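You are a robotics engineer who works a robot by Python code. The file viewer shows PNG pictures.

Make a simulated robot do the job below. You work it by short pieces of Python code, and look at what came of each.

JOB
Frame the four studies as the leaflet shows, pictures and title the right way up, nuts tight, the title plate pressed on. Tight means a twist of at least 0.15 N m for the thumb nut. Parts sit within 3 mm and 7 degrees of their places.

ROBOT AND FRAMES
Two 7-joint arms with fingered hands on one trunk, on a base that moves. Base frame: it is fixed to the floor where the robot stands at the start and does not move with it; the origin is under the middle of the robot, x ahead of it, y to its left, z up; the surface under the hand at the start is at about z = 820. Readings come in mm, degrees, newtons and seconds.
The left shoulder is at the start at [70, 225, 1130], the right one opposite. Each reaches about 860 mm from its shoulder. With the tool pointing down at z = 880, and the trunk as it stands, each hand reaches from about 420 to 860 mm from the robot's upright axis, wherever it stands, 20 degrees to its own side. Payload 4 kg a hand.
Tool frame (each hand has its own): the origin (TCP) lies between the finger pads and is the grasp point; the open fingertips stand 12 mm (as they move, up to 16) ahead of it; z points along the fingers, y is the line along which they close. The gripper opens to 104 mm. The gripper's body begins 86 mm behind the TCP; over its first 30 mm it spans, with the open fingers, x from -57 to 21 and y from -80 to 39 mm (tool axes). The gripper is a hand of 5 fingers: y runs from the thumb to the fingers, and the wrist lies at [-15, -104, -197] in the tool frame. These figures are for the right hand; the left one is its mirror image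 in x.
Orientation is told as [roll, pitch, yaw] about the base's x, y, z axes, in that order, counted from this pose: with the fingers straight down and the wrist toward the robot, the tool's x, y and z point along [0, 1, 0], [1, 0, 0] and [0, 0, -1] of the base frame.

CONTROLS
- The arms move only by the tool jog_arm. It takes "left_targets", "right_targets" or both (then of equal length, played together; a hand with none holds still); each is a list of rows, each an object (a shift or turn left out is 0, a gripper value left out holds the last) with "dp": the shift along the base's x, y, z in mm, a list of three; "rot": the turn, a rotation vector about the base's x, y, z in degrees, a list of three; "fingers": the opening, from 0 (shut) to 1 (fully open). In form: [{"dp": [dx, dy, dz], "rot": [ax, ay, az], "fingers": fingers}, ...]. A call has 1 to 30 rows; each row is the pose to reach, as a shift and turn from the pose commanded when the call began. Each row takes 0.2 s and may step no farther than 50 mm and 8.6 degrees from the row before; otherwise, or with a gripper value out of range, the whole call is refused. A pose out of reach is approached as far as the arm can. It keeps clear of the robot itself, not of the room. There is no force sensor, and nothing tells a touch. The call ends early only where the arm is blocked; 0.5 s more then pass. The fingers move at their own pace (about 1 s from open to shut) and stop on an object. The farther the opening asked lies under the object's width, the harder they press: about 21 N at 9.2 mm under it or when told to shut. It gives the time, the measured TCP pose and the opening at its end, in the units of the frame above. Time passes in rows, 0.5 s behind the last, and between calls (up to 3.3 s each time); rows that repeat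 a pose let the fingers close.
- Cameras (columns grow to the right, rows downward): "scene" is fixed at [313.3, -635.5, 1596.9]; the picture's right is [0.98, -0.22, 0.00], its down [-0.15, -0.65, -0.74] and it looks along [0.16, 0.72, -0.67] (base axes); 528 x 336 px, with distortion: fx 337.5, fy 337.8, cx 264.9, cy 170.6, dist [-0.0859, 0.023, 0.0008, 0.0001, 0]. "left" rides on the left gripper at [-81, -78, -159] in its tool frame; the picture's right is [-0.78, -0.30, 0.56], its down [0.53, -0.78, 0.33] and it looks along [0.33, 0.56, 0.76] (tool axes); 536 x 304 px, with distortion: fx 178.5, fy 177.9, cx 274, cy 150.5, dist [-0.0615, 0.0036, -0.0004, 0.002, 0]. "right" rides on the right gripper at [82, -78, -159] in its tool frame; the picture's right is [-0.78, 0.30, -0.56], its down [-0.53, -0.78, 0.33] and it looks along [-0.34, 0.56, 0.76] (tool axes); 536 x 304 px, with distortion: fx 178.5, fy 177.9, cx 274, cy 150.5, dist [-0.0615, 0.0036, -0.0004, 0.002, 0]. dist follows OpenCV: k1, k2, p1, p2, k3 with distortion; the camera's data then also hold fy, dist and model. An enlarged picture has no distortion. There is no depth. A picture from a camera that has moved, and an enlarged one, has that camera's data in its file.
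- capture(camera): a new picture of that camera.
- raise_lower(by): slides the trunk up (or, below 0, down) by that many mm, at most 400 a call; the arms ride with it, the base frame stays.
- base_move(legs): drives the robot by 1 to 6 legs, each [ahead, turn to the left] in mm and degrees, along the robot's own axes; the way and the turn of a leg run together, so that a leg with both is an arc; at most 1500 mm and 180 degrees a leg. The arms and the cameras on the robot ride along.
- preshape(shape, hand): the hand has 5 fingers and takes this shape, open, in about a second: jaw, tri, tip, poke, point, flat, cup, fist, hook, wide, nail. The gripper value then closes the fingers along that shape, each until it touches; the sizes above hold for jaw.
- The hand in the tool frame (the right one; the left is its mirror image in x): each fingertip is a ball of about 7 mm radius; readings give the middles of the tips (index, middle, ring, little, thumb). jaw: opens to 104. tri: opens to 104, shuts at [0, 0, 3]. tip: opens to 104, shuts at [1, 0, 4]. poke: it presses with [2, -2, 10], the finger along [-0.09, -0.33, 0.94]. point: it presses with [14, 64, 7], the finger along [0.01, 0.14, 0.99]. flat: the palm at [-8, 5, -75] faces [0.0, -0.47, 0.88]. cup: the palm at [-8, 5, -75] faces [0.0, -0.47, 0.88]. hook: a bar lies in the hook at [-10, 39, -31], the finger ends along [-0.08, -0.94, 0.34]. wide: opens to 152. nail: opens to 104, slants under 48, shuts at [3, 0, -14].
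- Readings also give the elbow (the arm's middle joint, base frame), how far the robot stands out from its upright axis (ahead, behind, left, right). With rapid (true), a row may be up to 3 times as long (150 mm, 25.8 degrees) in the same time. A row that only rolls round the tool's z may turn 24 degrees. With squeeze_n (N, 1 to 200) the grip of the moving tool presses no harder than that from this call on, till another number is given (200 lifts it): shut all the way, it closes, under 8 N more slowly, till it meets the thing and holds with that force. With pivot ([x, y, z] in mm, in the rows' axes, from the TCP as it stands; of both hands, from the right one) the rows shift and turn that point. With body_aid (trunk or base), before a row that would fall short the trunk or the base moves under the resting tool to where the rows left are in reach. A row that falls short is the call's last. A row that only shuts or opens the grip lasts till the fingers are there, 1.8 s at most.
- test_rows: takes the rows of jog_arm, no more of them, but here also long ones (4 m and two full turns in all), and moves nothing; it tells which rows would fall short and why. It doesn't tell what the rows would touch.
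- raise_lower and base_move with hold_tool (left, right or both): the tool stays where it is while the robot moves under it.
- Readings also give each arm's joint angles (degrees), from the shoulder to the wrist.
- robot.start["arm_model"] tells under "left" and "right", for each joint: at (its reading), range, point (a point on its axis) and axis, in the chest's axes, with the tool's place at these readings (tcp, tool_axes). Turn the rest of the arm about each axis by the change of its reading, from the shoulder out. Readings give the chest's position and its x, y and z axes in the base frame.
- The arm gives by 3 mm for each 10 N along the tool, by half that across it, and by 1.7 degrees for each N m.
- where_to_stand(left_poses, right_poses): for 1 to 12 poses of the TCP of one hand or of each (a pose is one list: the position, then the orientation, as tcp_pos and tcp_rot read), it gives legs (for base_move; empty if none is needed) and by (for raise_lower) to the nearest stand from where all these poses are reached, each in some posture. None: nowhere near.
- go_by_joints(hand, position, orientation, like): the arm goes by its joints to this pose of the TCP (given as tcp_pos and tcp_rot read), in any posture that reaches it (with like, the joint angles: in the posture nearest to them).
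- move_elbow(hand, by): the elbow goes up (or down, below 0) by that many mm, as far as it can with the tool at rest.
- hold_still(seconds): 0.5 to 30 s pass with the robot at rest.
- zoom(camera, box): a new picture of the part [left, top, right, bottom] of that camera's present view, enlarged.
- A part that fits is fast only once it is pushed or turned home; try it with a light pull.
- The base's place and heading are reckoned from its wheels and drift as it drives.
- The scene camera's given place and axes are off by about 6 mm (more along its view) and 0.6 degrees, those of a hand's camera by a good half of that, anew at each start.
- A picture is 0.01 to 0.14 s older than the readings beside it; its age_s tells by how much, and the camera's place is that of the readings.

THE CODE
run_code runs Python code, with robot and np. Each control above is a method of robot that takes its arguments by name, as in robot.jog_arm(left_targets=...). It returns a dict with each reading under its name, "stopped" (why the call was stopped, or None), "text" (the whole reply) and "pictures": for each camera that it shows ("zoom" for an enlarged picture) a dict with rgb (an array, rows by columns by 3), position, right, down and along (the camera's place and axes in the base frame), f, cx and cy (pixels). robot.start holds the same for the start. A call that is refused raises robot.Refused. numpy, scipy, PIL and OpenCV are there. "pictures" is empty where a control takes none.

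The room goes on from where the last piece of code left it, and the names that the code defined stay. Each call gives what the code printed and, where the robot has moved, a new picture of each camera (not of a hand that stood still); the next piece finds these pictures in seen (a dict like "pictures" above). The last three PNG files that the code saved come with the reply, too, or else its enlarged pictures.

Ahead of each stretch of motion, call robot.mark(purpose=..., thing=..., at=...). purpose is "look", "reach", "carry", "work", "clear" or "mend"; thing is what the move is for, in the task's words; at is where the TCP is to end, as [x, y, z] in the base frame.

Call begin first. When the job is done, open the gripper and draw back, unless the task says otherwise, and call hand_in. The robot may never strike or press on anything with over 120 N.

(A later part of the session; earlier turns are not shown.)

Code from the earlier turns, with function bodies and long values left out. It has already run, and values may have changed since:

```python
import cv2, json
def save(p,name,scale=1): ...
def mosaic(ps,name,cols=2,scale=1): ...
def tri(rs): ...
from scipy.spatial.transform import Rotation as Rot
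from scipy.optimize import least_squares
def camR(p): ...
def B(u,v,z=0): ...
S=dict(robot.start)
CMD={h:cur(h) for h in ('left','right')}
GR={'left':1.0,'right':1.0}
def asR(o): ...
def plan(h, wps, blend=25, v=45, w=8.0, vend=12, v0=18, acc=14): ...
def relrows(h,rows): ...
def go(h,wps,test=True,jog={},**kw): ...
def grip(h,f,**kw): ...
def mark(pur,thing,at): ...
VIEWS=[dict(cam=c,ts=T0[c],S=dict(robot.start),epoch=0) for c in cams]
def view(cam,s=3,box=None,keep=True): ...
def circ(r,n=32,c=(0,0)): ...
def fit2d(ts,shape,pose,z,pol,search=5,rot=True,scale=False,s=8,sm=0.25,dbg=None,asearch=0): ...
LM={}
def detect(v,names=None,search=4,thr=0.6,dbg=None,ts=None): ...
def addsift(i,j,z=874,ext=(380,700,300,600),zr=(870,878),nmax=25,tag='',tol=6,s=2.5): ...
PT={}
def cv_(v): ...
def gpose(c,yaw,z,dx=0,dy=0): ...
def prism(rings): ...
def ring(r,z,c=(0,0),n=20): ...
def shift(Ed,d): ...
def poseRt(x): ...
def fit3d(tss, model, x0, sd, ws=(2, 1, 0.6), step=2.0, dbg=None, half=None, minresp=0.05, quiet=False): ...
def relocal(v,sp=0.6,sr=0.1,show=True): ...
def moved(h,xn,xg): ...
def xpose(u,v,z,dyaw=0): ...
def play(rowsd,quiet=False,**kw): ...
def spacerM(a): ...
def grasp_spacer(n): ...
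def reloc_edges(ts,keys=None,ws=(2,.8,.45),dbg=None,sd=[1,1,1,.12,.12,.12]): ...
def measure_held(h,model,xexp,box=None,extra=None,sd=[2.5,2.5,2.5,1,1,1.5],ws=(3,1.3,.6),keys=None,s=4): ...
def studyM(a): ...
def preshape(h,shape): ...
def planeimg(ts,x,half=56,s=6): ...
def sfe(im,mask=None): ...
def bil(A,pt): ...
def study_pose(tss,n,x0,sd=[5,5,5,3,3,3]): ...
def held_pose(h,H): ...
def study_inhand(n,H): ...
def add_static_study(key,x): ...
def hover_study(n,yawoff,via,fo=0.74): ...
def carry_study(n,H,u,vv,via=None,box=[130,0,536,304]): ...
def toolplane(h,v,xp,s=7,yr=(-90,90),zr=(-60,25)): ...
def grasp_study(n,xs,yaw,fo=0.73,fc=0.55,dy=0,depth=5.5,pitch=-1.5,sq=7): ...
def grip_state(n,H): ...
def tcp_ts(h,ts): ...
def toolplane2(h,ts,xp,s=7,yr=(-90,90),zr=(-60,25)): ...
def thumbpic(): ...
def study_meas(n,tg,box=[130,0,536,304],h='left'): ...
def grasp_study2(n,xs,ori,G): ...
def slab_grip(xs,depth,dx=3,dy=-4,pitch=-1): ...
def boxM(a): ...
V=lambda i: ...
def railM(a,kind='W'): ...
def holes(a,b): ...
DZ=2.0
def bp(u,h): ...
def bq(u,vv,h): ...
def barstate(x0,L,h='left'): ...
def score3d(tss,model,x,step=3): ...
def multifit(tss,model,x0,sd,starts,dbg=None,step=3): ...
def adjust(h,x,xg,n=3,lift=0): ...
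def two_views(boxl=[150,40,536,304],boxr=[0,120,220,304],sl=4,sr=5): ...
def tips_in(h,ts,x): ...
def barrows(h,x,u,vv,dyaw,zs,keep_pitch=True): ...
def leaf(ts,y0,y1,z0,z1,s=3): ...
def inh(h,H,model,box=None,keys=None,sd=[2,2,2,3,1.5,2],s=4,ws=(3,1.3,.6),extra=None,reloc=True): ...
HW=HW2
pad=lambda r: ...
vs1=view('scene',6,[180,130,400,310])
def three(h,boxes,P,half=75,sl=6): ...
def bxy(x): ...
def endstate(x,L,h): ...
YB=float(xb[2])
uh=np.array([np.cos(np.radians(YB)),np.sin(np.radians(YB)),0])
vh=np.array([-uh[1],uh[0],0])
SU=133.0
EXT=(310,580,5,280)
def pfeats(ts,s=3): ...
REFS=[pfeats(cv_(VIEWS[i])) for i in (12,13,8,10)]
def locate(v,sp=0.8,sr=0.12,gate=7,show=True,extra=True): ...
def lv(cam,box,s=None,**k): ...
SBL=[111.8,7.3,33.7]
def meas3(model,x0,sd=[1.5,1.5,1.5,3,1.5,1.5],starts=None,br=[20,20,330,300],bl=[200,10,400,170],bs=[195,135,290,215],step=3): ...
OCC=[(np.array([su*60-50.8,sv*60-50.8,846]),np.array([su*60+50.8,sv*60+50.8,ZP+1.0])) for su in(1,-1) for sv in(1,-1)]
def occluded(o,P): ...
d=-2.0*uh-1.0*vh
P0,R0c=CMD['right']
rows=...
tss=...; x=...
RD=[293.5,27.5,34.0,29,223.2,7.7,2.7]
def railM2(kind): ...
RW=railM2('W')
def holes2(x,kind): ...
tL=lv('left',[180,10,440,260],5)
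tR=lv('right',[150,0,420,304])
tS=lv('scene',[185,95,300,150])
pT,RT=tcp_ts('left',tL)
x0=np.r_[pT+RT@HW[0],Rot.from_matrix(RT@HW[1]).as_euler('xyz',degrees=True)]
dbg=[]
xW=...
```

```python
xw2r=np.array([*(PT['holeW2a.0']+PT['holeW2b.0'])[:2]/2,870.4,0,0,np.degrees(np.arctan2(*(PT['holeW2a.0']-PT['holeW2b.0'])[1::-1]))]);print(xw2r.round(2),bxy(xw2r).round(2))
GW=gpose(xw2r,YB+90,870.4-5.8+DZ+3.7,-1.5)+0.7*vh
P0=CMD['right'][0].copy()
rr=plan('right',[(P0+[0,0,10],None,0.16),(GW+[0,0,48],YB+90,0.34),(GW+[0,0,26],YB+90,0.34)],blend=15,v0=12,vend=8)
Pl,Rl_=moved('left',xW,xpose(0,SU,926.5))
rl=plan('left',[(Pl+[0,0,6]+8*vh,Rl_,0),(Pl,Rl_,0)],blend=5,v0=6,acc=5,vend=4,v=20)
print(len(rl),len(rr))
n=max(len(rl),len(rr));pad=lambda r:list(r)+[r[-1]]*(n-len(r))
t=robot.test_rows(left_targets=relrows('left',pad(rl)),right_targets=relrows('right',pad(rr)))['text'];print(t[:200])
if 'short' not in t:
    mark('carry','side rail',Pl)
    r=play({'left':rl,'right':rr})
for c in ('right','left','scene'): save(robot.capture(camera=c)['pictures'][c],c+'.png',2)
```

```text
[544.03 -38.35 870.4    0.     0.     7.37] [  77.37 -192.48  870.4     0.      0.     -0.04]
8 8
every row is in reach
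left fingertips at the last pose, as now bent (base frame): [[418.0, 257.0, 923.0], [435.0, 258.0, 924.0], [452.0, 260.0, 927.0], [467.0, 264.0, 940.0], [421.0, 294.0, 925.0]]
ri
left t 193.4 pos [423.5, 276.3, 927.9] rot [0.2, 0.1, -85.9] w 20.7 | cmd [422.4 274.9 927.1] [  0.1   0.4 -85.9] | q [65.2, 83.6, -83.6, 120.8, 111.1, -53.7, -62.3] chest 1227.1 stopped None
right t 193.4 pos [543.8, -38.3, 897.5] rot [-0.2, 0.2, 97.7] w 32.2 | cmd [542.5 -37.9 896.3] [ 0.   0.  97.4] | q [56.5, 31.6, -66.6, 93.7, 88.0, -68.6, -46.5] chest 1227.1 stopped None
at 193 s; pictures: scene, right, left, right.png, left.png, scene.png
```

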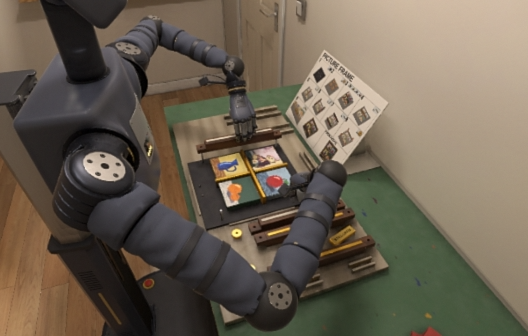

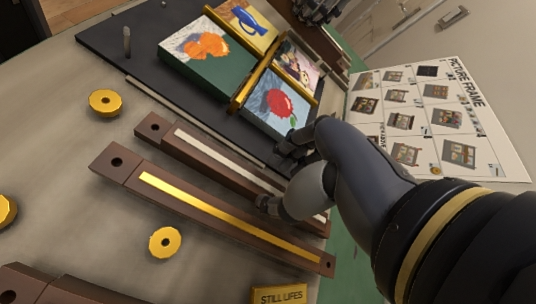

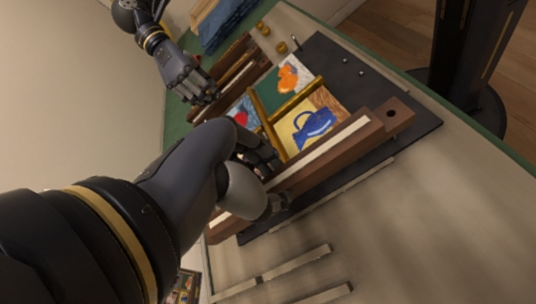

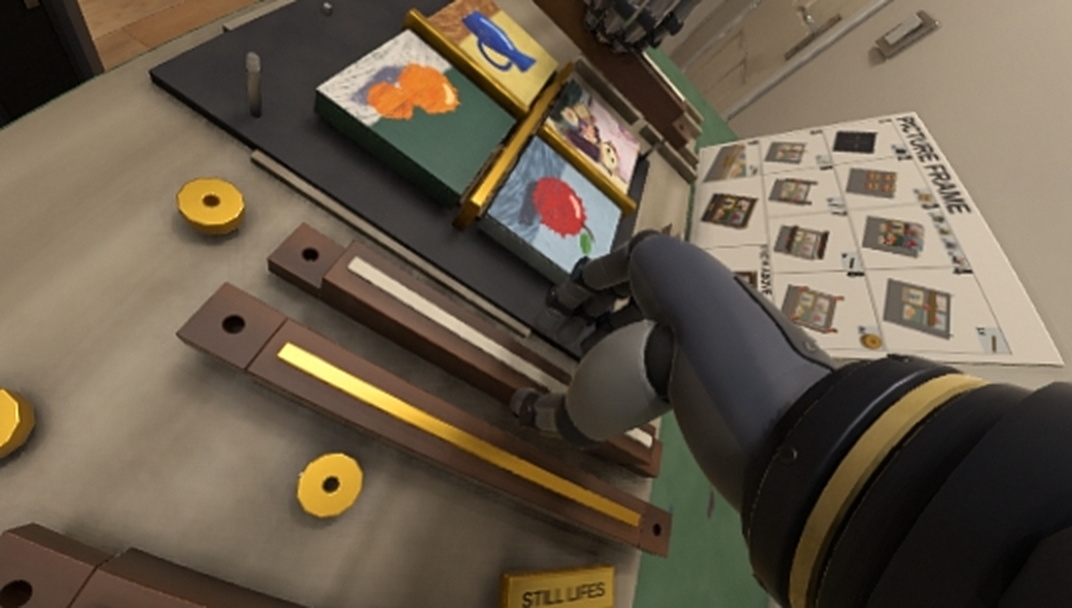

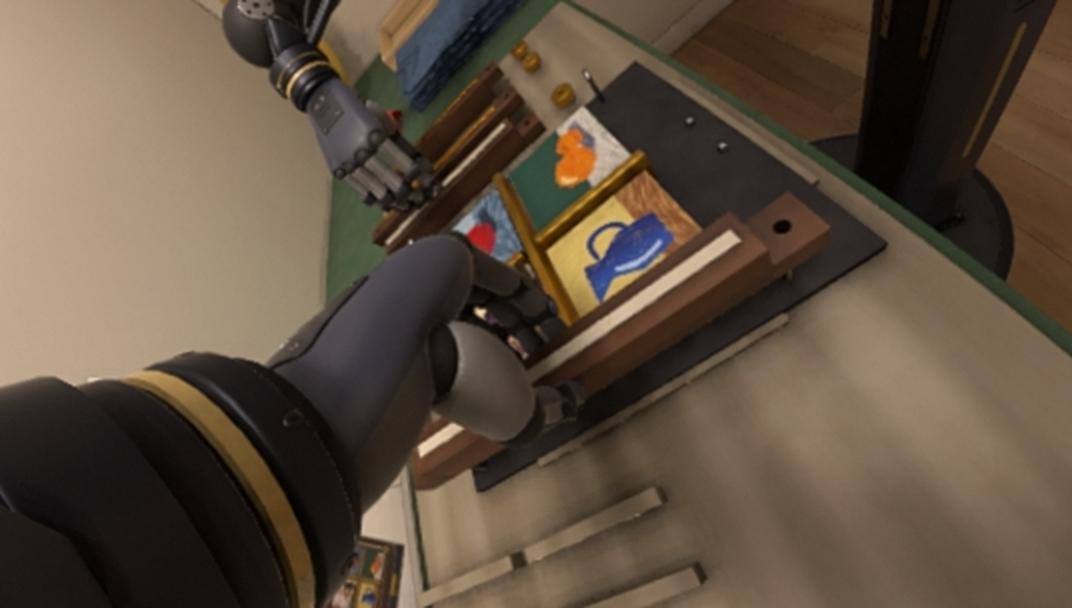

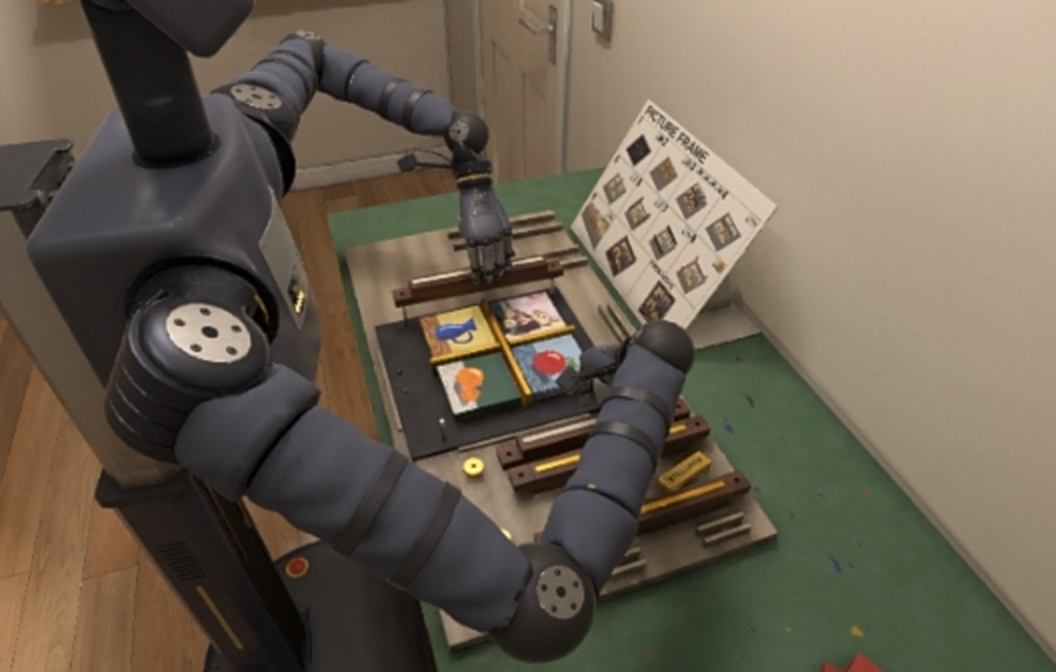

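```python
vr3=view('right',5,[0,0,420,304]);print(detect(vr3,None,3));ir3=len(VIEWS)-1
tR=locate(vr3);e_loc=vr3['e'].copy();print(detect(vr3,None,2,ts=tR));relocal(vr3)
print(addsift(ir3,10,z=872,ext=EXT,zr=(868,877),nmax=30,tag='P'),addsift(ir3,12,z=872,ext=EXT,zr=(868,877),nmax=30,tag='P'))
def railP(a,kind='W'):
    L,w,h,lap,hl,sl,sw,sh=a
    Ed=prism([(L-2*lap,w,-h),(L-2*lap,w,0)])+prism([(sl,sw,0),(sl,sw,sh)])
    z0,z1=(-h,-hl) if kind=='W' else (-hl,0)
    for s_ in(1,-1):
        Ed+=shift(prism([(lap,w,z0),(lap,w,z1)]),np.array([s_*(L-lap)/2,0,0]))
        Ed+=ring(3.72,z1,(s_*133.0,0),24)
    return Ed
for n in list(vr3['obs']):
    if n.startswith('sP') and n not in PT: PT[n]=None
obs=[(n,vr3['obs'][n]) for n in vr3['obs'] if PT.get(n) is not None]
for n in [n for n in PT if PT[n] is None]: PT.pop(n)
vr3['e']=e_loc
# joint relocation: texture + holes
def locate2(v,names=None,**k):
    ts=locate(v,**k);v['obs']={};detect(v,names,2.0,0.75,ts=ts)
    ns=[n for n in v['obs'] if n in PT]
    P,d=pfeats(ts);A=[];X=[]
    if len(P)>2:
        for Pr,dr in REFS:
            for a,b in cv2.BFMatcher().knnMatch(d,dr,k=2):
                if a.distance<0.75*b.distance and np.linalg.norm(P[a.queryIdx]-Pr[a.trainIdx])<1.5: A.append(P[a.queryIdx]);X.append(Pr[a.trainIdx])
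    wt=[min(1,np.sqrt(30/max(1,len(A))))]*len(A)+[1.0]*len(ns)
    D=[((a-ts[0]['position'])@camR(ts[0])) for a in A]+[v['obs'][n] for n in ns];D=np.array(D);D/=np.linalg.norm(D,axis=1)[:,None]
    X=np.array(X+[PT[n] for n in ns]);wt=np.array(wt)[:,None];w=dict(v);w['ts']=v['ts'][:1]
    def res(e,s0):
        w['e']=e;p=cv_(w)[0];dd=(X-p['position'])@camR(p);L=np.linalg.norm(dd,axis=1)[:,None];r=(dd/L-D)*L
        if s0 is None: return np.linalg.norm(r,axis=1)
        r=r/s0;r=wt*r/(1+(r**2).sum(1,keepdims=True)/3)**0.35
        return np.r_[r.ravel(),e/([0.8]*3+[0.12]*3)]
    e=v.get('e',np.zeros(6))
    for s0 in(0.5,0.15): e=least_squares(res,e,args=(s0,)).x
    v['e']=e;rr=res(e,None);print('locate2 e',e.round(2),dict(zip(ns,rr[len(A):].round(2).tolist())));return cv_(v)
v=dict(vr3);tR=locate2(v)
OCC0=OCC
dbg=[];a0=[293.5,27.5,34,29,17,223.2,7.7,2.7]
tss=[tR,cv_(VIEWS[8]),cv_(vs1)]
xx=fit3d(tss,lambda a:railP(a,'W'),[*xw2r,*a0],[.3,.3,.5,.1,.05,.1,1,.5,1,.5,.7,1,.5,.7],ws=(1.5,.8,.5),step=3,dbg=dbg)
xg1r=np.array([*(PT['holeG1a.0']+PT['holeG1b.0'])[:2]/2,870.4,0,0,xw2r[5]])
xy=fit3d(tss,lambda a:railP(a,'G'),[*xg1r,*a0],[.3,.3,.1,.1,.05,.1,1,.5,1,.5,.7,1,.5,.7],ws=(1.5,.8,.5),step=3,dbg=dbg)
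mosaic(dbg,'a.png',3)
```

```text
{'studBR': ([-0.8, -0.1], np.float64(0.954), np.float64(0.97)), 'holeW2b': ([-0.8, -0.4], np.float64(1.051), np.float64(1.0)), 'holeG1a': ([-0.1, -0.5], np.float64(1.011), np.float64(1.0)), 'holeG1b': ([-0.8, -0.4], np.float64(1.073), np.float64(0.97)), 'holeG2b': ([-0.9, 0.1], np.float64(1.009), np.float64(0.72))}
locate right 3126 inl 2365 med 0.15 e [ 0.47 -0.14  0.4   0.02  0.11 -0.03]
{'studBR': ([-0.1, 0.6], np.float64(0.951), np.float64(0.97)), 'holeW2b': ([-0.1, 0.4], np.float64(1.052), np.float64(1.0)), 'holeG1a': ([1.0, 0.3], np.float64(1.013), np.float64(1.0)), 'holeG1b': ([-0.2, 0.3], np.float64(1.072), np.float64(0.97)), 'holeG2b': ([-0.2, 1.0], np.float64(1.006), np.float64(0.72))}
relocal right 5 pts e [ 0.51  0.28  0.7   0.04 -0.01 -0.03] res med 0.10 max 0.70
30 30
locate right 3126 inl 2365 med 0.15 e [ 0.47 -0.14  0.4   0.02  0.11 -0.03]
locate2 e [ 0.42  0.13  0.34  0.05  0.11 -0.02] {'studBR.0': 0.37, 'holeW2b.0': 0.21, 'holeG1a.0': 0.65, 'holeG1b.0': 0.16}
fit [544.08 -38.3  870.27   0.05   0.04   7.34 293.59  27.68  33.06  28.63  17.03 223.62   8.04   2.91] sd [0.05 0.04 0.08 0.08 0.03 0.02 0.17 0.07 0.13 0.11 0.11 0.19 0.07 0.08] inl [(474, 716), (486, 671), (672, 747)]
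fit [550.76 -89.74 870.51   0.     0.05   7.38 293.39  27.89  33.08  29.03  16.79 223.02   7.42   2.6 ] sd [0.04 0.03 0.05 0.08 0.03 0.02 0.17 0.06 0.13 0.1  0.24 0.21 0.06 0.08] inl [(403, 544), (603, 714), (707, 747)]
at 193 s; pictures: a.png
```

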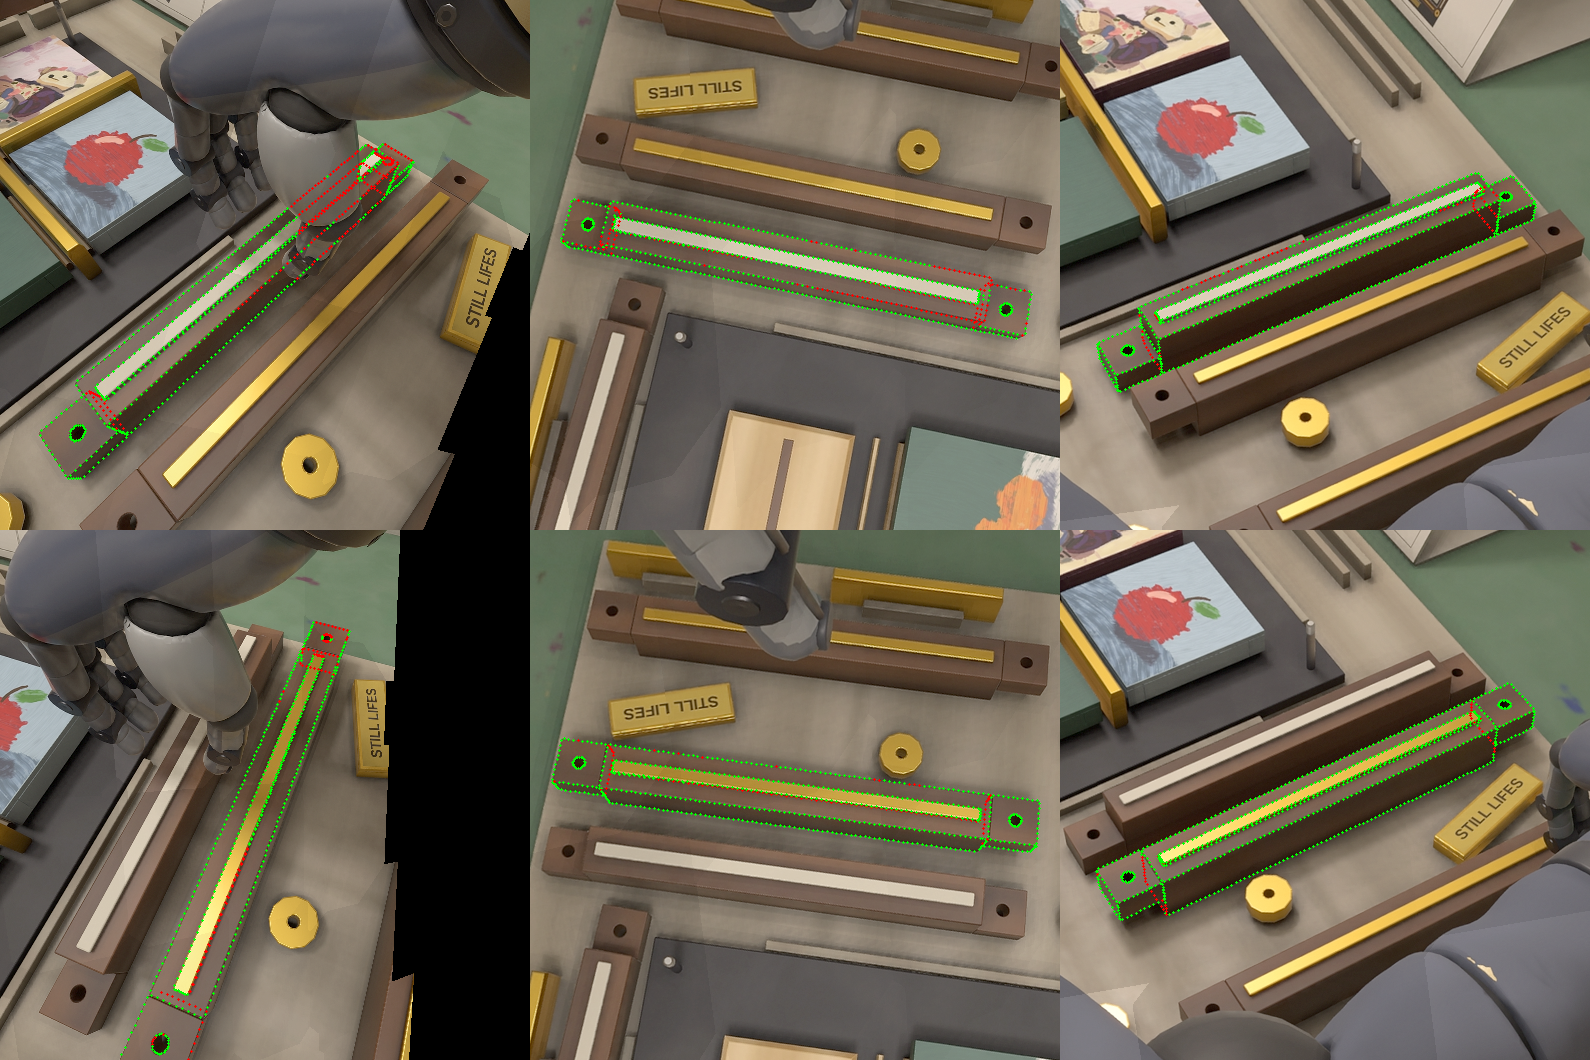

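```python
RP=[293.5,27.8,33.2,28.8,17.0,223.4,7.8,2.8]
RW=railP(RP,'W');RG=railP(RP,'G')
def holefit(tss,x,kind,dbg=None):
    # the two hole mouths, from each view, as seen on the plane of the lap's top
    R,t=poseRt(x);out=[]
    for s_ in(-1,1):
        P=R@[s_*133,0,-17 if kind=='W' else 0]+t;rays=[];each=[]
        for ts in tss:
            d=[];f=fit2d(ts,circ(3.72),[P[0],P[1],0],P[2],LM['holeG1a']['pol'] if 'holeG1a' in LM else HPOL,2.0,rot=False,scale=True,dbg=d)
            if f is None or f['inl']<0.7 or abs(f['p'][3]-1)>0.12: each.append(None);continue
            Q=np.r_[f['p'][:2],P[2]];rays.append((ts[0]['position'],Q-ts[0]['position']));each.append(bxy([*Q,0,0,0])[:2].round(2).tolist())
            if dbg is not None and d: dbg.append(cv2.resize(d[0],(130,130),interpolation=cv2.INTER_AREA))
        X=tri(rays) if len(rays)>1 else None
        print(' hole',s_,'model',bxy([*P,0,0,0])[:3].round(2),'views',each,'tri',None if X is None else (bxy([*X[0],0,0,0])[:3].round(2),np.round(X[1],2)))
HPOL=LM['holeG1a']['pol']
vl=view('left',5,[180,0,450,260],keep=False);tL=locate2(vl,['stud','holeW2','holeG1']);tS=lv('scene',[185,110,300,175])
tRb=locate2(view('right',6,[180,0,380,130],keep=False),['none'])
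dbg=[];xW=multifit([tL,tS,tR],lambda a:RW,xpose(1.3,SU+1.2,927),[2,2,2,2,1,1],[np.zeros(6),np.array([-1.5,-1,0,0,0,0.]),np.array([0,0,1.5,0,0,0.])],dbg=dbg)
print(bxy(xW).round(2),holes2(xW,'W'),tips_in('left',tL,xW))
d2=[];holefit([tL,tS,tR],xW,'W',d2)
mosaic(dbg,'a.png',3);mosaic(d2,'b.png',6)
```

```text
locate left 1976 inl 1309 med 0.21 e [ 0.29 -0.16  0.8  -0.12  0.05  0.07]
locate2 e [ 0.44  0.29  0.93 -0.03  0.03  0.04] {'holeW2b.0': 0.3, 'holeG1b.0': 0.21}
locate right 3124 inl 2440 med 0.13 e [ 0.43 -0.11  0.51  0.04  0.11 -0.02]
locate2 e [ 0.48 -0.13  0.52  0.04  0.1  -0.02] {}
[np.float64(0.67), np.float64(0.67), np.float64(0.67)]
fit [426.06 275.63 927.25   0.31   0.79   6.6 ] sd [0.05 0.03 0.03 0.08 0.02 0.01] inl [(393, 713), (589, 699), (304, 713)]
[  0.89 134.1  927.25   0.31   0.79  -0.82] [[-132.55, 136.19, 895.09], [133.4, 132.4, 891.41]] [[-9.5, -18.8, -5.7], [7.8, -19.7, -5.6], [24.8, -19.7, -2.4], [38.9, -16.7, 11.1], [-1.9, 18.4, -4.8]]
 hole -1 model [-132.32  136.1   912.09] views [[-132.32, 135.91], [-132.14, 136.31], None] tri (array([-132.21,  136.02,  912.32]), array([0.04, 0.04]))
 hole 1 model [133.63 132.3  908.41] views [None, [133.56, 132.31], [133.48, 131.97]] tri (array([133.69, 132.62, 908.17]), array([0.01, 0.01]))
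at 193 s; pictures: a.png, b.png
```

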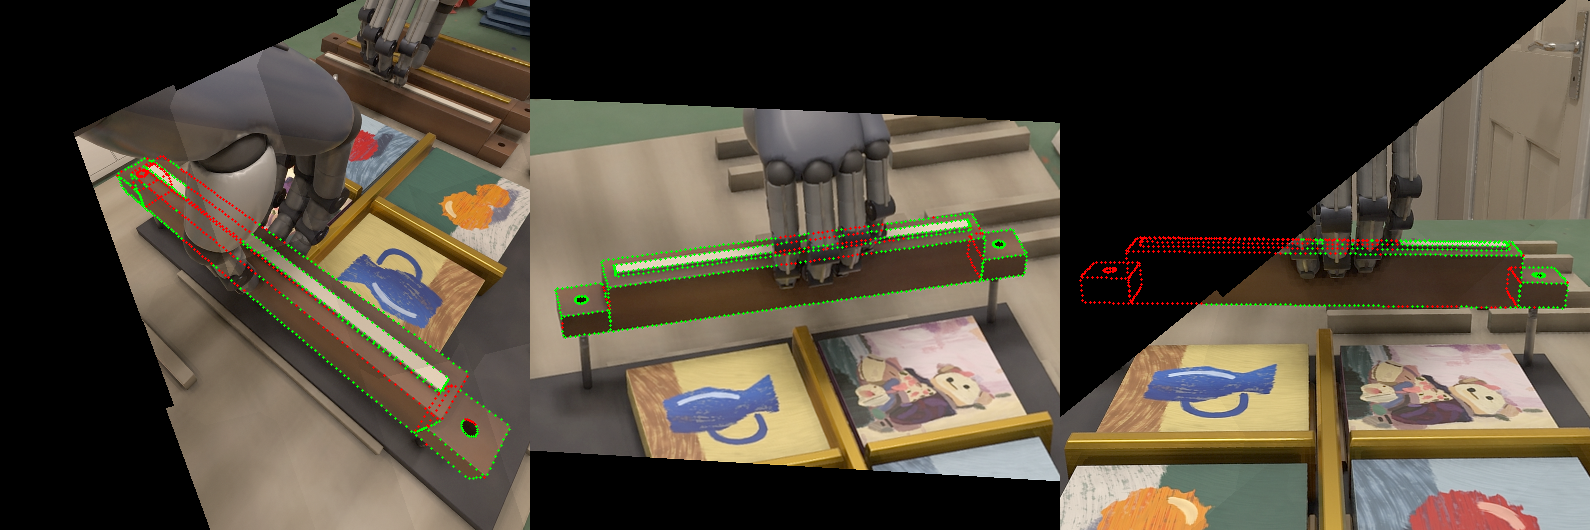

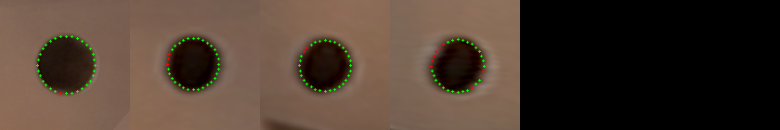

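```python
rows=adjust('left',xW,xpose(0,SU,923.5),n=3)
mark('carry','side rail',rows[-1][0])
r=play({'left':rows})
def measW1(x0):
    vl=view('left',5,[180,0,450,260],keep=False);tL=locate2(vl,['holeW2','holeG1'],show=False);tS=lv('scene',[185,110,300,175])
    tR=lv('right',[180,0,380,130],6,show=False)
    dbg=[];x=multifit([tL,tS,tR],lambda a:RW,x0,[2,2,2,2,1,1],[np.zeros(6),np.array([0,0,0,0,0,-.5]),np.array([0,0,1.5,0,0.4,0.])],dbg=dbg)
    print(bxy(x).round(2),holes2(x,'W'),tips_in('left',tL,x));holefit([tL,tS,tR],x,'W');mosaic(dbg,'a.png',3);return x
xW=measW1(xpose(0,SU,923.5))
```

```text
left t 194.4 pos [421.2, 274.8, 923.3] rot [0.7, 0.0, -85.0] w 21.1 | cmd [421.7 273.7 923.3] [  0.9   0.1 -85.1] | q [64.3, 83.9, -84.0, 121.3, 110.2, -51.7, -61.8] chest 1227.1 stopped None
locate2 e [ 0.38 -0.45 -0.31 -0.01 -0.04  0.04] {'holeW2b.0': 0.28, 'holeG1b.0': 0.07}
[np.float64(0.68), np.float64(0.68), np.float64(0.68)]
fit [424.87 274.55 921.79  -0.22  -0.07   7.53] sd [0.04 0.03 0.03 0.08 0.02 0.01] inl [(388, 713), (588, 699), (341, 713)]
[ -0.43 133.18 921.79  -0.22  -0.07   0.12] [[-133.39, 132.78, 887.64], [132.61, 133.32, 887.95]] [[-9.4, -18.9, -6.0], [6.6, -19.6, -5.6], [24.3, -19.9, -2.4], [39.1, -16.8, 10.5], [-1.8, 18.3, -4.9]]
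 hole -1 model [-133.41  132.85  904.64] views [[-133.3, 132.68], [-133.22, 132.98], None] tri (array([-133.24,  132.76,  904.81]), array([0.01, 0.01]))
 hole 1 model [132.59 133.39 904.95] views [None, [132.62, 133.52], [132.28, 133.2]] tri (array([132.62, 133.82, 904.73]), array([0.12, 0.12]))
at 194 s; pictures: scene, left, a.png
```

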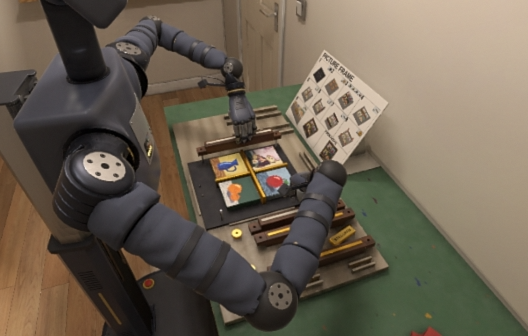

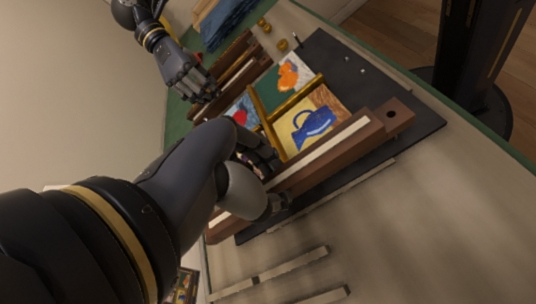

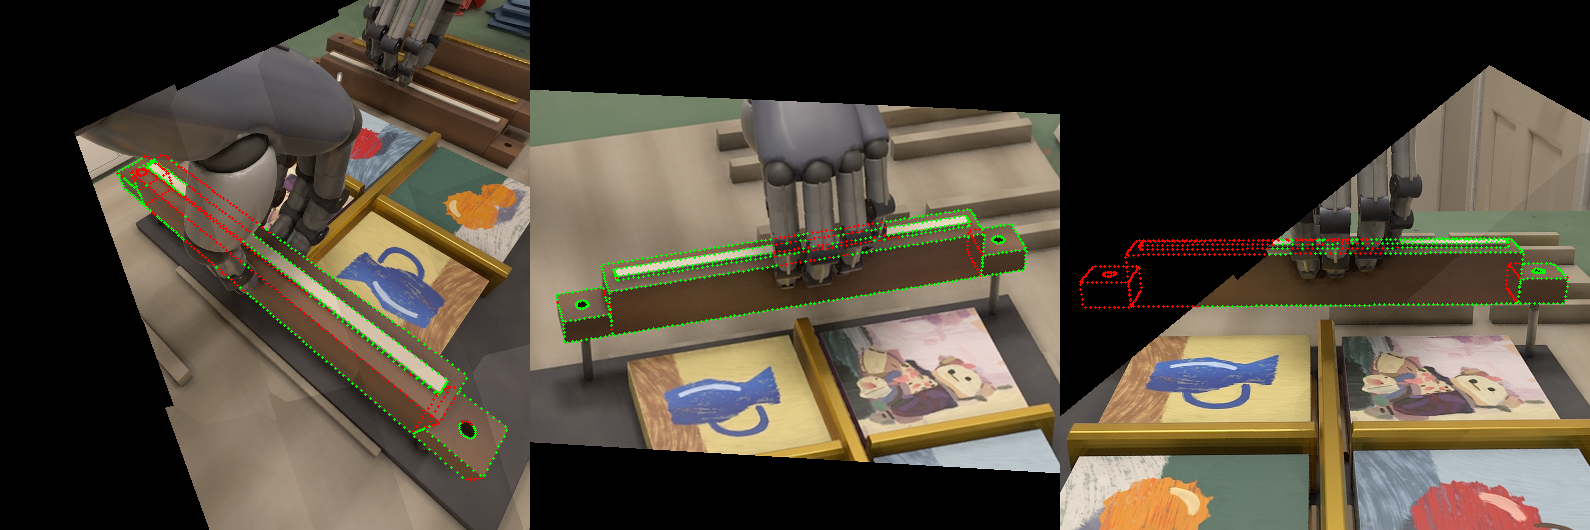

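```python
P0,R0c=CMD['left'];d=0.3*uh-0.1*vh
rows=[(P0+d+[0,0,-z],R0c,0) for z in (2,4.5,7.5,11)]
mark('carry','side rail',P0+[0,0,-29])
r=play({'left':rows})
xW=measW1(xpose(0,SU,911))
```

```text
left t 195.6 pos [421.5, 273.9, 913.2] rot [0.6, 0.0, -85.0] w 21.1 | cmd [422.  273.6 912.3] [  0.9   0.1 -85.1] | q [63.3, 83.3, -84.6, 120.7, 109.7, -50.6, -62.3] chest 1226.8 stopped None
locate2 e [-0.47 -0.15  0.42 -0.02 -0.05  0.04] {'holeW2a.0': 0.06, 'holeW2b.0': 0.37}
[np.float64(0.68), np.float64(0.68), np.float64(0.68)]
fit [424.68 273.81 912.99   0.02  -0.05   7.44] sd [0.04 0.03 0.03 0.08 0.02 0.01] inl [(384, 713), (590, 699), (330, 713)]
[ -0.71 132.48 912.99   0.02  -0.05   0.03] [[-133.68, 132.43, 878.87], [132.32, 132.55, 879.11]] [[-9.4, -18.9, -5.9], [6.6, -19.6, -5.5], [24.3, -19.8, -2.3], [39.1, -16.6, 10.6], [-1.9, 18.3, -5.0]]
 hole -1 model [-133.7   132.42  895.87] views [[-133.61, 132.24], [-133.55, 132.51], None] tri (array([-133.56,  132.31,  896.02]), array([0., 0.]))
 hole 1 model [132.3  132.54 896.11] views [None, [132.35, 132.64], [131.97, 132.16]] tri (array([132.42, 133.12, 895.74]), array([0.12, 0.12]))
at 196 s; pictures: scene, left, a.png
```

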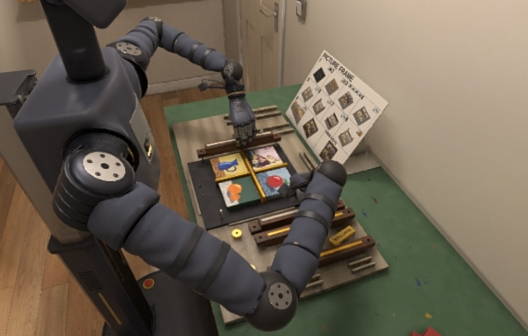

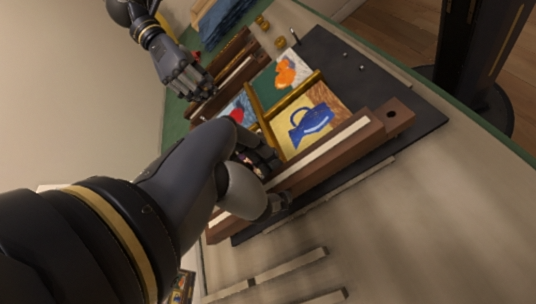

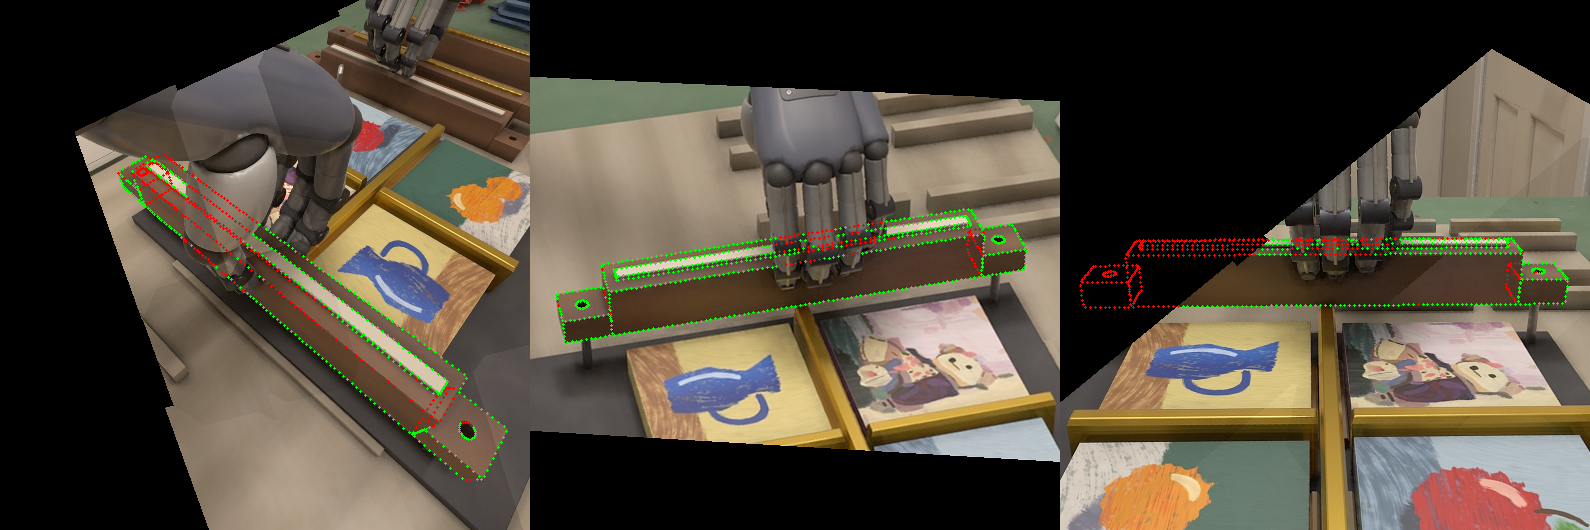

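```python
P0,R0c=CMD['left'];d=0.4*uh+0.4*vh
rows=[(P0+d+[0,0,-z],R0c,0) for z in (5,11,16,19)]
mark('carry','side rail',rows[-1][0])
r=play({'left':rows})
xW=measW1(xpose(0,SU,894))
```

```text
left t 196.9 pos [421.5, 274.2, 893.0] rot [0.9, -0.2, -84.8] w 21.4 | cmd [422.3 274.1 893.3] [  0.9   0.1 -85.1] | q [66.8, 82.3, -91.9, 119.2, 109.4, -47.1, -64.6] chest 1226.8 stopped None
locate2 e [-0.06  0.52  0.87 -0.03  0.01  0.04] {'holeW2a.0': 0.14, 'holeW2b.0': 0.27}
[np.float64(0.66), np.float64(0.66), np.float64(0.66)]
fit [425.28 274.62 893.33   0.93  -0.31   7.21] sd [0.04 0.03 0.03 0.08 0.02 0.01] inl [(384, 713), (500, 623), (303, 627)]
[ -0.02 133.2  893.33   0.93  -0.31  -0.2 ] [[-132.83, 134.21, 858.6], [133.17, 133.29, 860.06]] [[-9.3, -18.5, -6.5], [6.7, -19.0, -5.1], [24.3, -19.8, -2.3], [39.1, -16.3, 10.6], [-1.8, 18.2, -5.1]]
 hole -1 model [-132.92  133.93  875.6 ] views [[-132.94, 133.86], [-132.83, 134.3], None] tri (array([-132.86,  133.98,  875.86]), array([0., 0.]))
 hole 1 model [133.07 133.01 877.05] views [None, None, [132.86, 132.96]] tri None
at 197 s; pictures: scene, left, a.png
```

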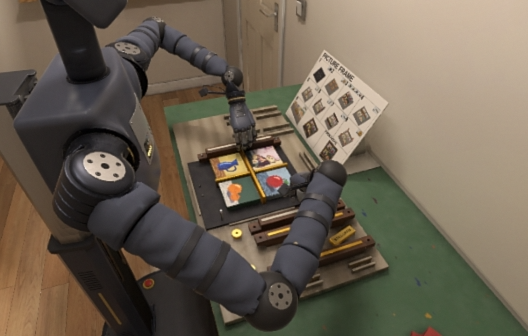

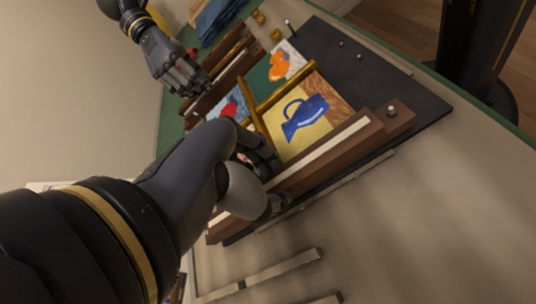

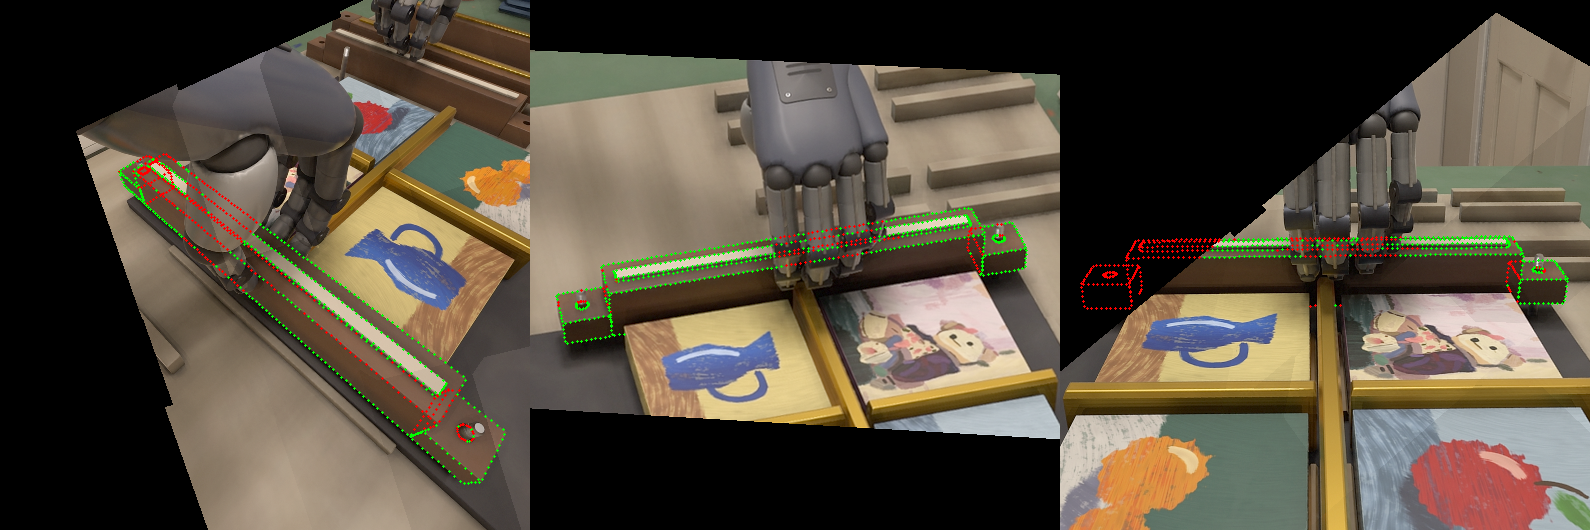

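```python
tR=locate2(view('right',5,[0,0,420,304],keep=False),['stud','holeW2','holeG1'],show=False)
T=np.array(tips_in('right',tR,xw2r));print(T.tolist())
dv=-(T[:2,1].mean()+T[4,1])/2+0.8;du=-1.2-T[4,0];dz=-6.0-T[:2,2].mean();print(du,dv,dz)
G=CMD['right'][0]+du*uh+dv*vh+[0,0,dz-0.5]
P0,R0c=CMD['left'];Pw=B(115,215,960)
rl=[(P0+[0,0,0.5],R0c,0.24),(P0+[0,0,1],R0c,0.29),(P0+[0,0,1],R0c,0.34),(P0+[0,0,3],R0c,0.36)]
sv=CMD['left'];CMD['left']=(rl[-1][0],R0c);g0=GR['left'];GR['left']=0.36
rl+=plan('left',[(P0+[0,0,45],None,0.36),(Pw,YB-90,0.36)],blend=15,v0=8,acc=10,v=35);CMD['left']=sv;GR['left']=g0
rr=[(CMD['right'][0],CMD['right'][1],0.34)]*(len(rl)-5)+plan('right',[(G,None,0.34)],v0=8,vend=4,acc=5)
print(len(rl),len(rr))
n=max(len(rl),len(rr));pad=lambda r:list(r)+[r[-1]]*(n-len(r))
t=robot.test_rows(left_targets=relrows('left',pad(rl)),right_targets=relrows('right',pad(rr)))['text'];print(t[:100])
if 'short' not in t and abs(dv)<3 and abs(du)<4:
    mark('clear','side rail',Pw)
    r=play({'left':rl,'right':rr})
    mark('reach','side rail',G)
    r=grip('right',0,squeeze_n=200);print(S['right_fingertips'])
    tR=locate2(view('right',5,[0,0,420,304],keep=False),['stud','holeG1'],show=False);tL=locate2(view('left',5,[180,0,520,220],keep=False),['holeG1'],show=False);tS=lv('scene',[185,110,370,240])
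    dbg=[];xW2=fit3d([tR,tL,tS],lambda a:RW,xw2r,[2,2,.5,1,.5,1.5],ws=(3,1.5,.6),step=3,dbg=dbg);print(tips_in('right',tR,xW2))
    xW1=fit3d([tR,tL,tS],lambda a:RW,xpose(0,SU,880.4),[1,1,2,1,.5,.5],ws=(3,1.5,.6),step=3,dbg=dbg);print('W1',bxy(xW1).round(2))
    mosaic(dbg,'a.png',3)
```

```text
locate2 e [ 0.16 -0.03  0.13  0.05  0.13 -0.04] {'studTL.0': 0.26, 'studBR.0': 0.38, 'holeW2b.0': 0.21, 'holeG1a.0': 0.64, 'holeG1b.0': 0.15}
[[-8.6, 25.6, 20.6], [8.7, 25.4, 20.0], [25.3, 25.5, 25.2], [40.5, 27.6, 36.2], [-2.2, -24.0, 21.4]]
1.0000000000000002 0.050000000000000044 -26.3
12 10
every row is in reach
left fingertips at the last pose, as now bent (base frame): [[525.0, 353.0, 95
left t 200.2 pos [529.1, 371.0, 959.4] rot [-0.2, -0.3, -82.9] w 37.9 | cmd [528.8 370.6 960. ] [  0.    0.  -82.6] | q [73.0, 75.3, -81.4, 90.8, 122.1, -70.2, -76.3] chest 1226.8 stopped None
right t 200.2 pos [542.8, -37.4, 869.5] rot [-0.2, 0.2, 97.7] w 32.2 | cmd [543.4 -37.7 869.5] [ 0.   0.  97.4] | q [54.3, 30.7, -67.4, 91.1, 86.8, -66.7, -49.2] chest 1226.8 stopped None
right t 201.1 pos [543.1, -37.2, 869.3] rot [-0.4, 0.1, 97.6] w 20.9 | cmd [543.4 -37.7 869.5] [ 0.   0.  97.4] | q [54.3, 30.7, -67.4, 91.0, 86.8, -66.7, -49.4] chest 1226.8 stopped None
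[[6.3, 18.1, 4.0], [-11.0, 18.1, 4.0], [-28.2, 17.7, 1.6], [-41.7, 14.8, -11.2], [0.6, -20.6, 3.0]]
locate2 e [-0.02  0.34  0.39 -0.11  0.09  0.  ] {'studBR.0': 0.45, 'holeG1a.0': 0.3, 'holeG1b.0': 0.27}
locate2 e [-0.71 -0.42  0.9   0.01 -0.05  0.14] {}
fit [544.05 -38.4  870.32  -0.28   0.     6.95] sd [0.05 0.03 0.04 0.12 0.02 0.02] inl [(466, 713), (551, 710), (366, 744)]
[[-7.3, 18.6, -7.0], [10.0, 18.8, -6.9], [27.2, 18.6, -4.4], [40.7, 15.8, 8.4], [-1.1, -20.0, -6.1]]
fit [425.92 274.95 879.61   0.15   0.02   7.32] sd [0.05 0.03 0.03 0.1  0.02 0.02] inl [(321, 572), (616, 713), (566, 607)]
W1 [  0.66 133.45 879.61   0.15   0.02  -0.09]
at 201 s; pictures: scene, right, left, a.png
```

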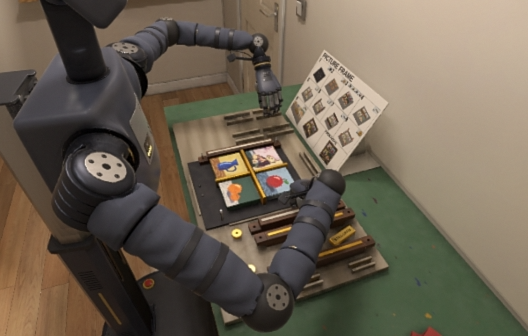

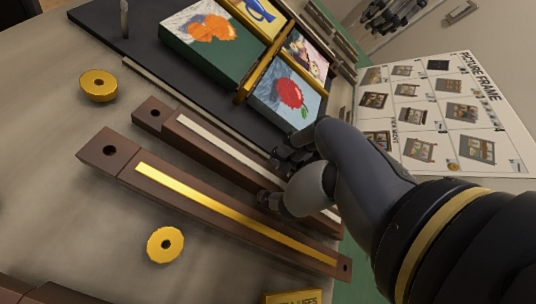

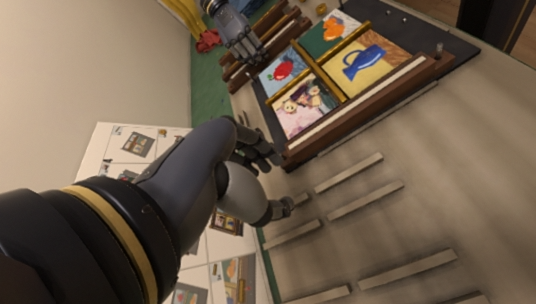

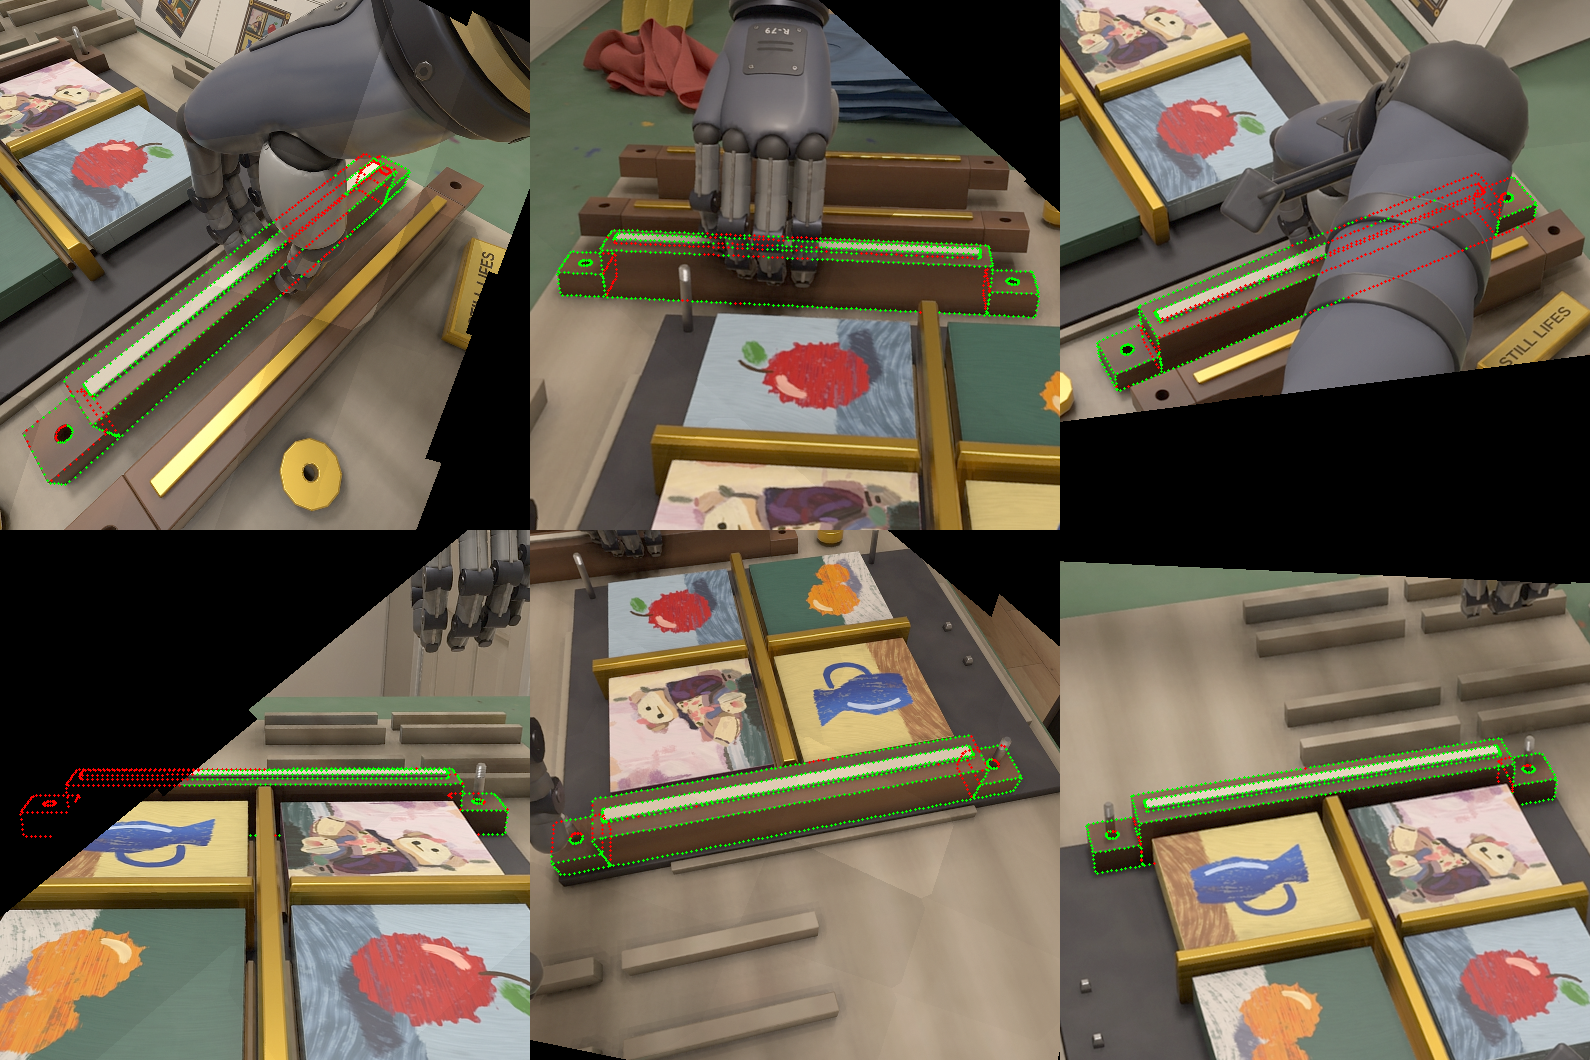

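```python
for n in ('holeW2a','holeW2b'): LM.pop(n,None)
OCC.append((np.array([-118,119.5,846.]),np.array([118.5,147,879.6])))
pT,RT=tcp_ts('right',tR);Ro,to=poseRt(xW2);HR=(RT.T@(to-pT),RT.T@Ro)
P0=CMD['right'][0].copy();Ph,Rh=moved('right',xW2,xpose(0,-SU,927.5));Rh=asR(YB+90+4.0)
mark('carry','side rail',Ph)
r=go('right',[(P0+[0,0,20],None,0,12),(P0+[0,0,64],None,0,30),(Ph+[0,0,7],Rh,0,30),(Ph,Rh,0)],blend=10,v0=6,acc=10,vend=4)
def measR(model,kind,x0,br=[0,0,420,304],bl=[180,0,520,220],bs=[185,110,370,240],starts=None,sd=[2,2,2,2,1,1]):
    tR=locate2(view('right',5,br,keep=False),['holeG'],show=False);tL=lv('left',bl,show=False);tS=lv('scene',bs)
    dbg=[];x=multifit([tR,tL,tS],lambda a:model,x0,sd,starts or [np.zeros(6),np.array([0,0,0,0,0,-.5]),np.array([0,0,1.5,0,0.4,0.])],dbg=dbg)
    print(bxy(x).round(2),holes2(x,kind),tips_in('right',tR,x));holefit([tR,tL,tS],x,kind);mosaic(dbg,'a.png',3);return x
xW=measR(RW,'W',xpose(0,-SU,927.5),starts=[np.array([0,0,0,0,p_,y_]) for p_ in(-1,0,1) for y_ in(-1.5,0,1.5)])
```

```text
right t 203.4 pos [459.7, 11.4, 927.5] rot [0.0, 0.1, 101.2] w 18.9 | cmd [459.   11.4 926.7] [  0.    0.  101.4] | q [56.9, 29.8, -69.6, 109.6, 82.0, -69.0, -30.8] chest 1228.3 stopped None
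locate2 e [-0.47 -0.47  0.08 -0.09 -0.03 -0.03] {'holeG1b.0': 0.49}
[np.float64(0.66), np.float64(0.66), np.float64(0.66), np.float64(0.66), np.float64(0.66), np.float64(0.66), np.float64(0.66), np.float64(0.66), np.float64(0.66)]
fit [459.51  11.9  927.88  -1.47  -0.4    7.14] sd [0.05 0.04 0.04 0.11 0.03 0.02] inl [(450, 713), (385, 713), (350, 699)]
[   0.03 -131.74  927.88   -1.47   -0.4    -0.27] [[-132.74, -131.99, 892.97], [133.26, -133.24, 894.81]] [[-7.8, 18.2, -7.2], [9.0, 18.3, -6.5], [25.9, 17.9, -3.8], [40.0, 16.8, 8.4], [0.7, -19.0, -6.5]]
 hole -1 model [-132.85 -131.55  909.96] views [[-133.08, -131.24], None, [-132.78, -131.62]] tri (array([-132.9 , -131.47,  910.06]), array([0.21, 0.21]))
 hole 1 model [ 133.14 -132.8   911.8 ] views [None, [132.95, -132.79], [132.92, -133.51]] tri (array([ 133.06, -133.29,  911.56]), array([0., 0.]))
at 203 s; pictures: scene, right, a.png
```

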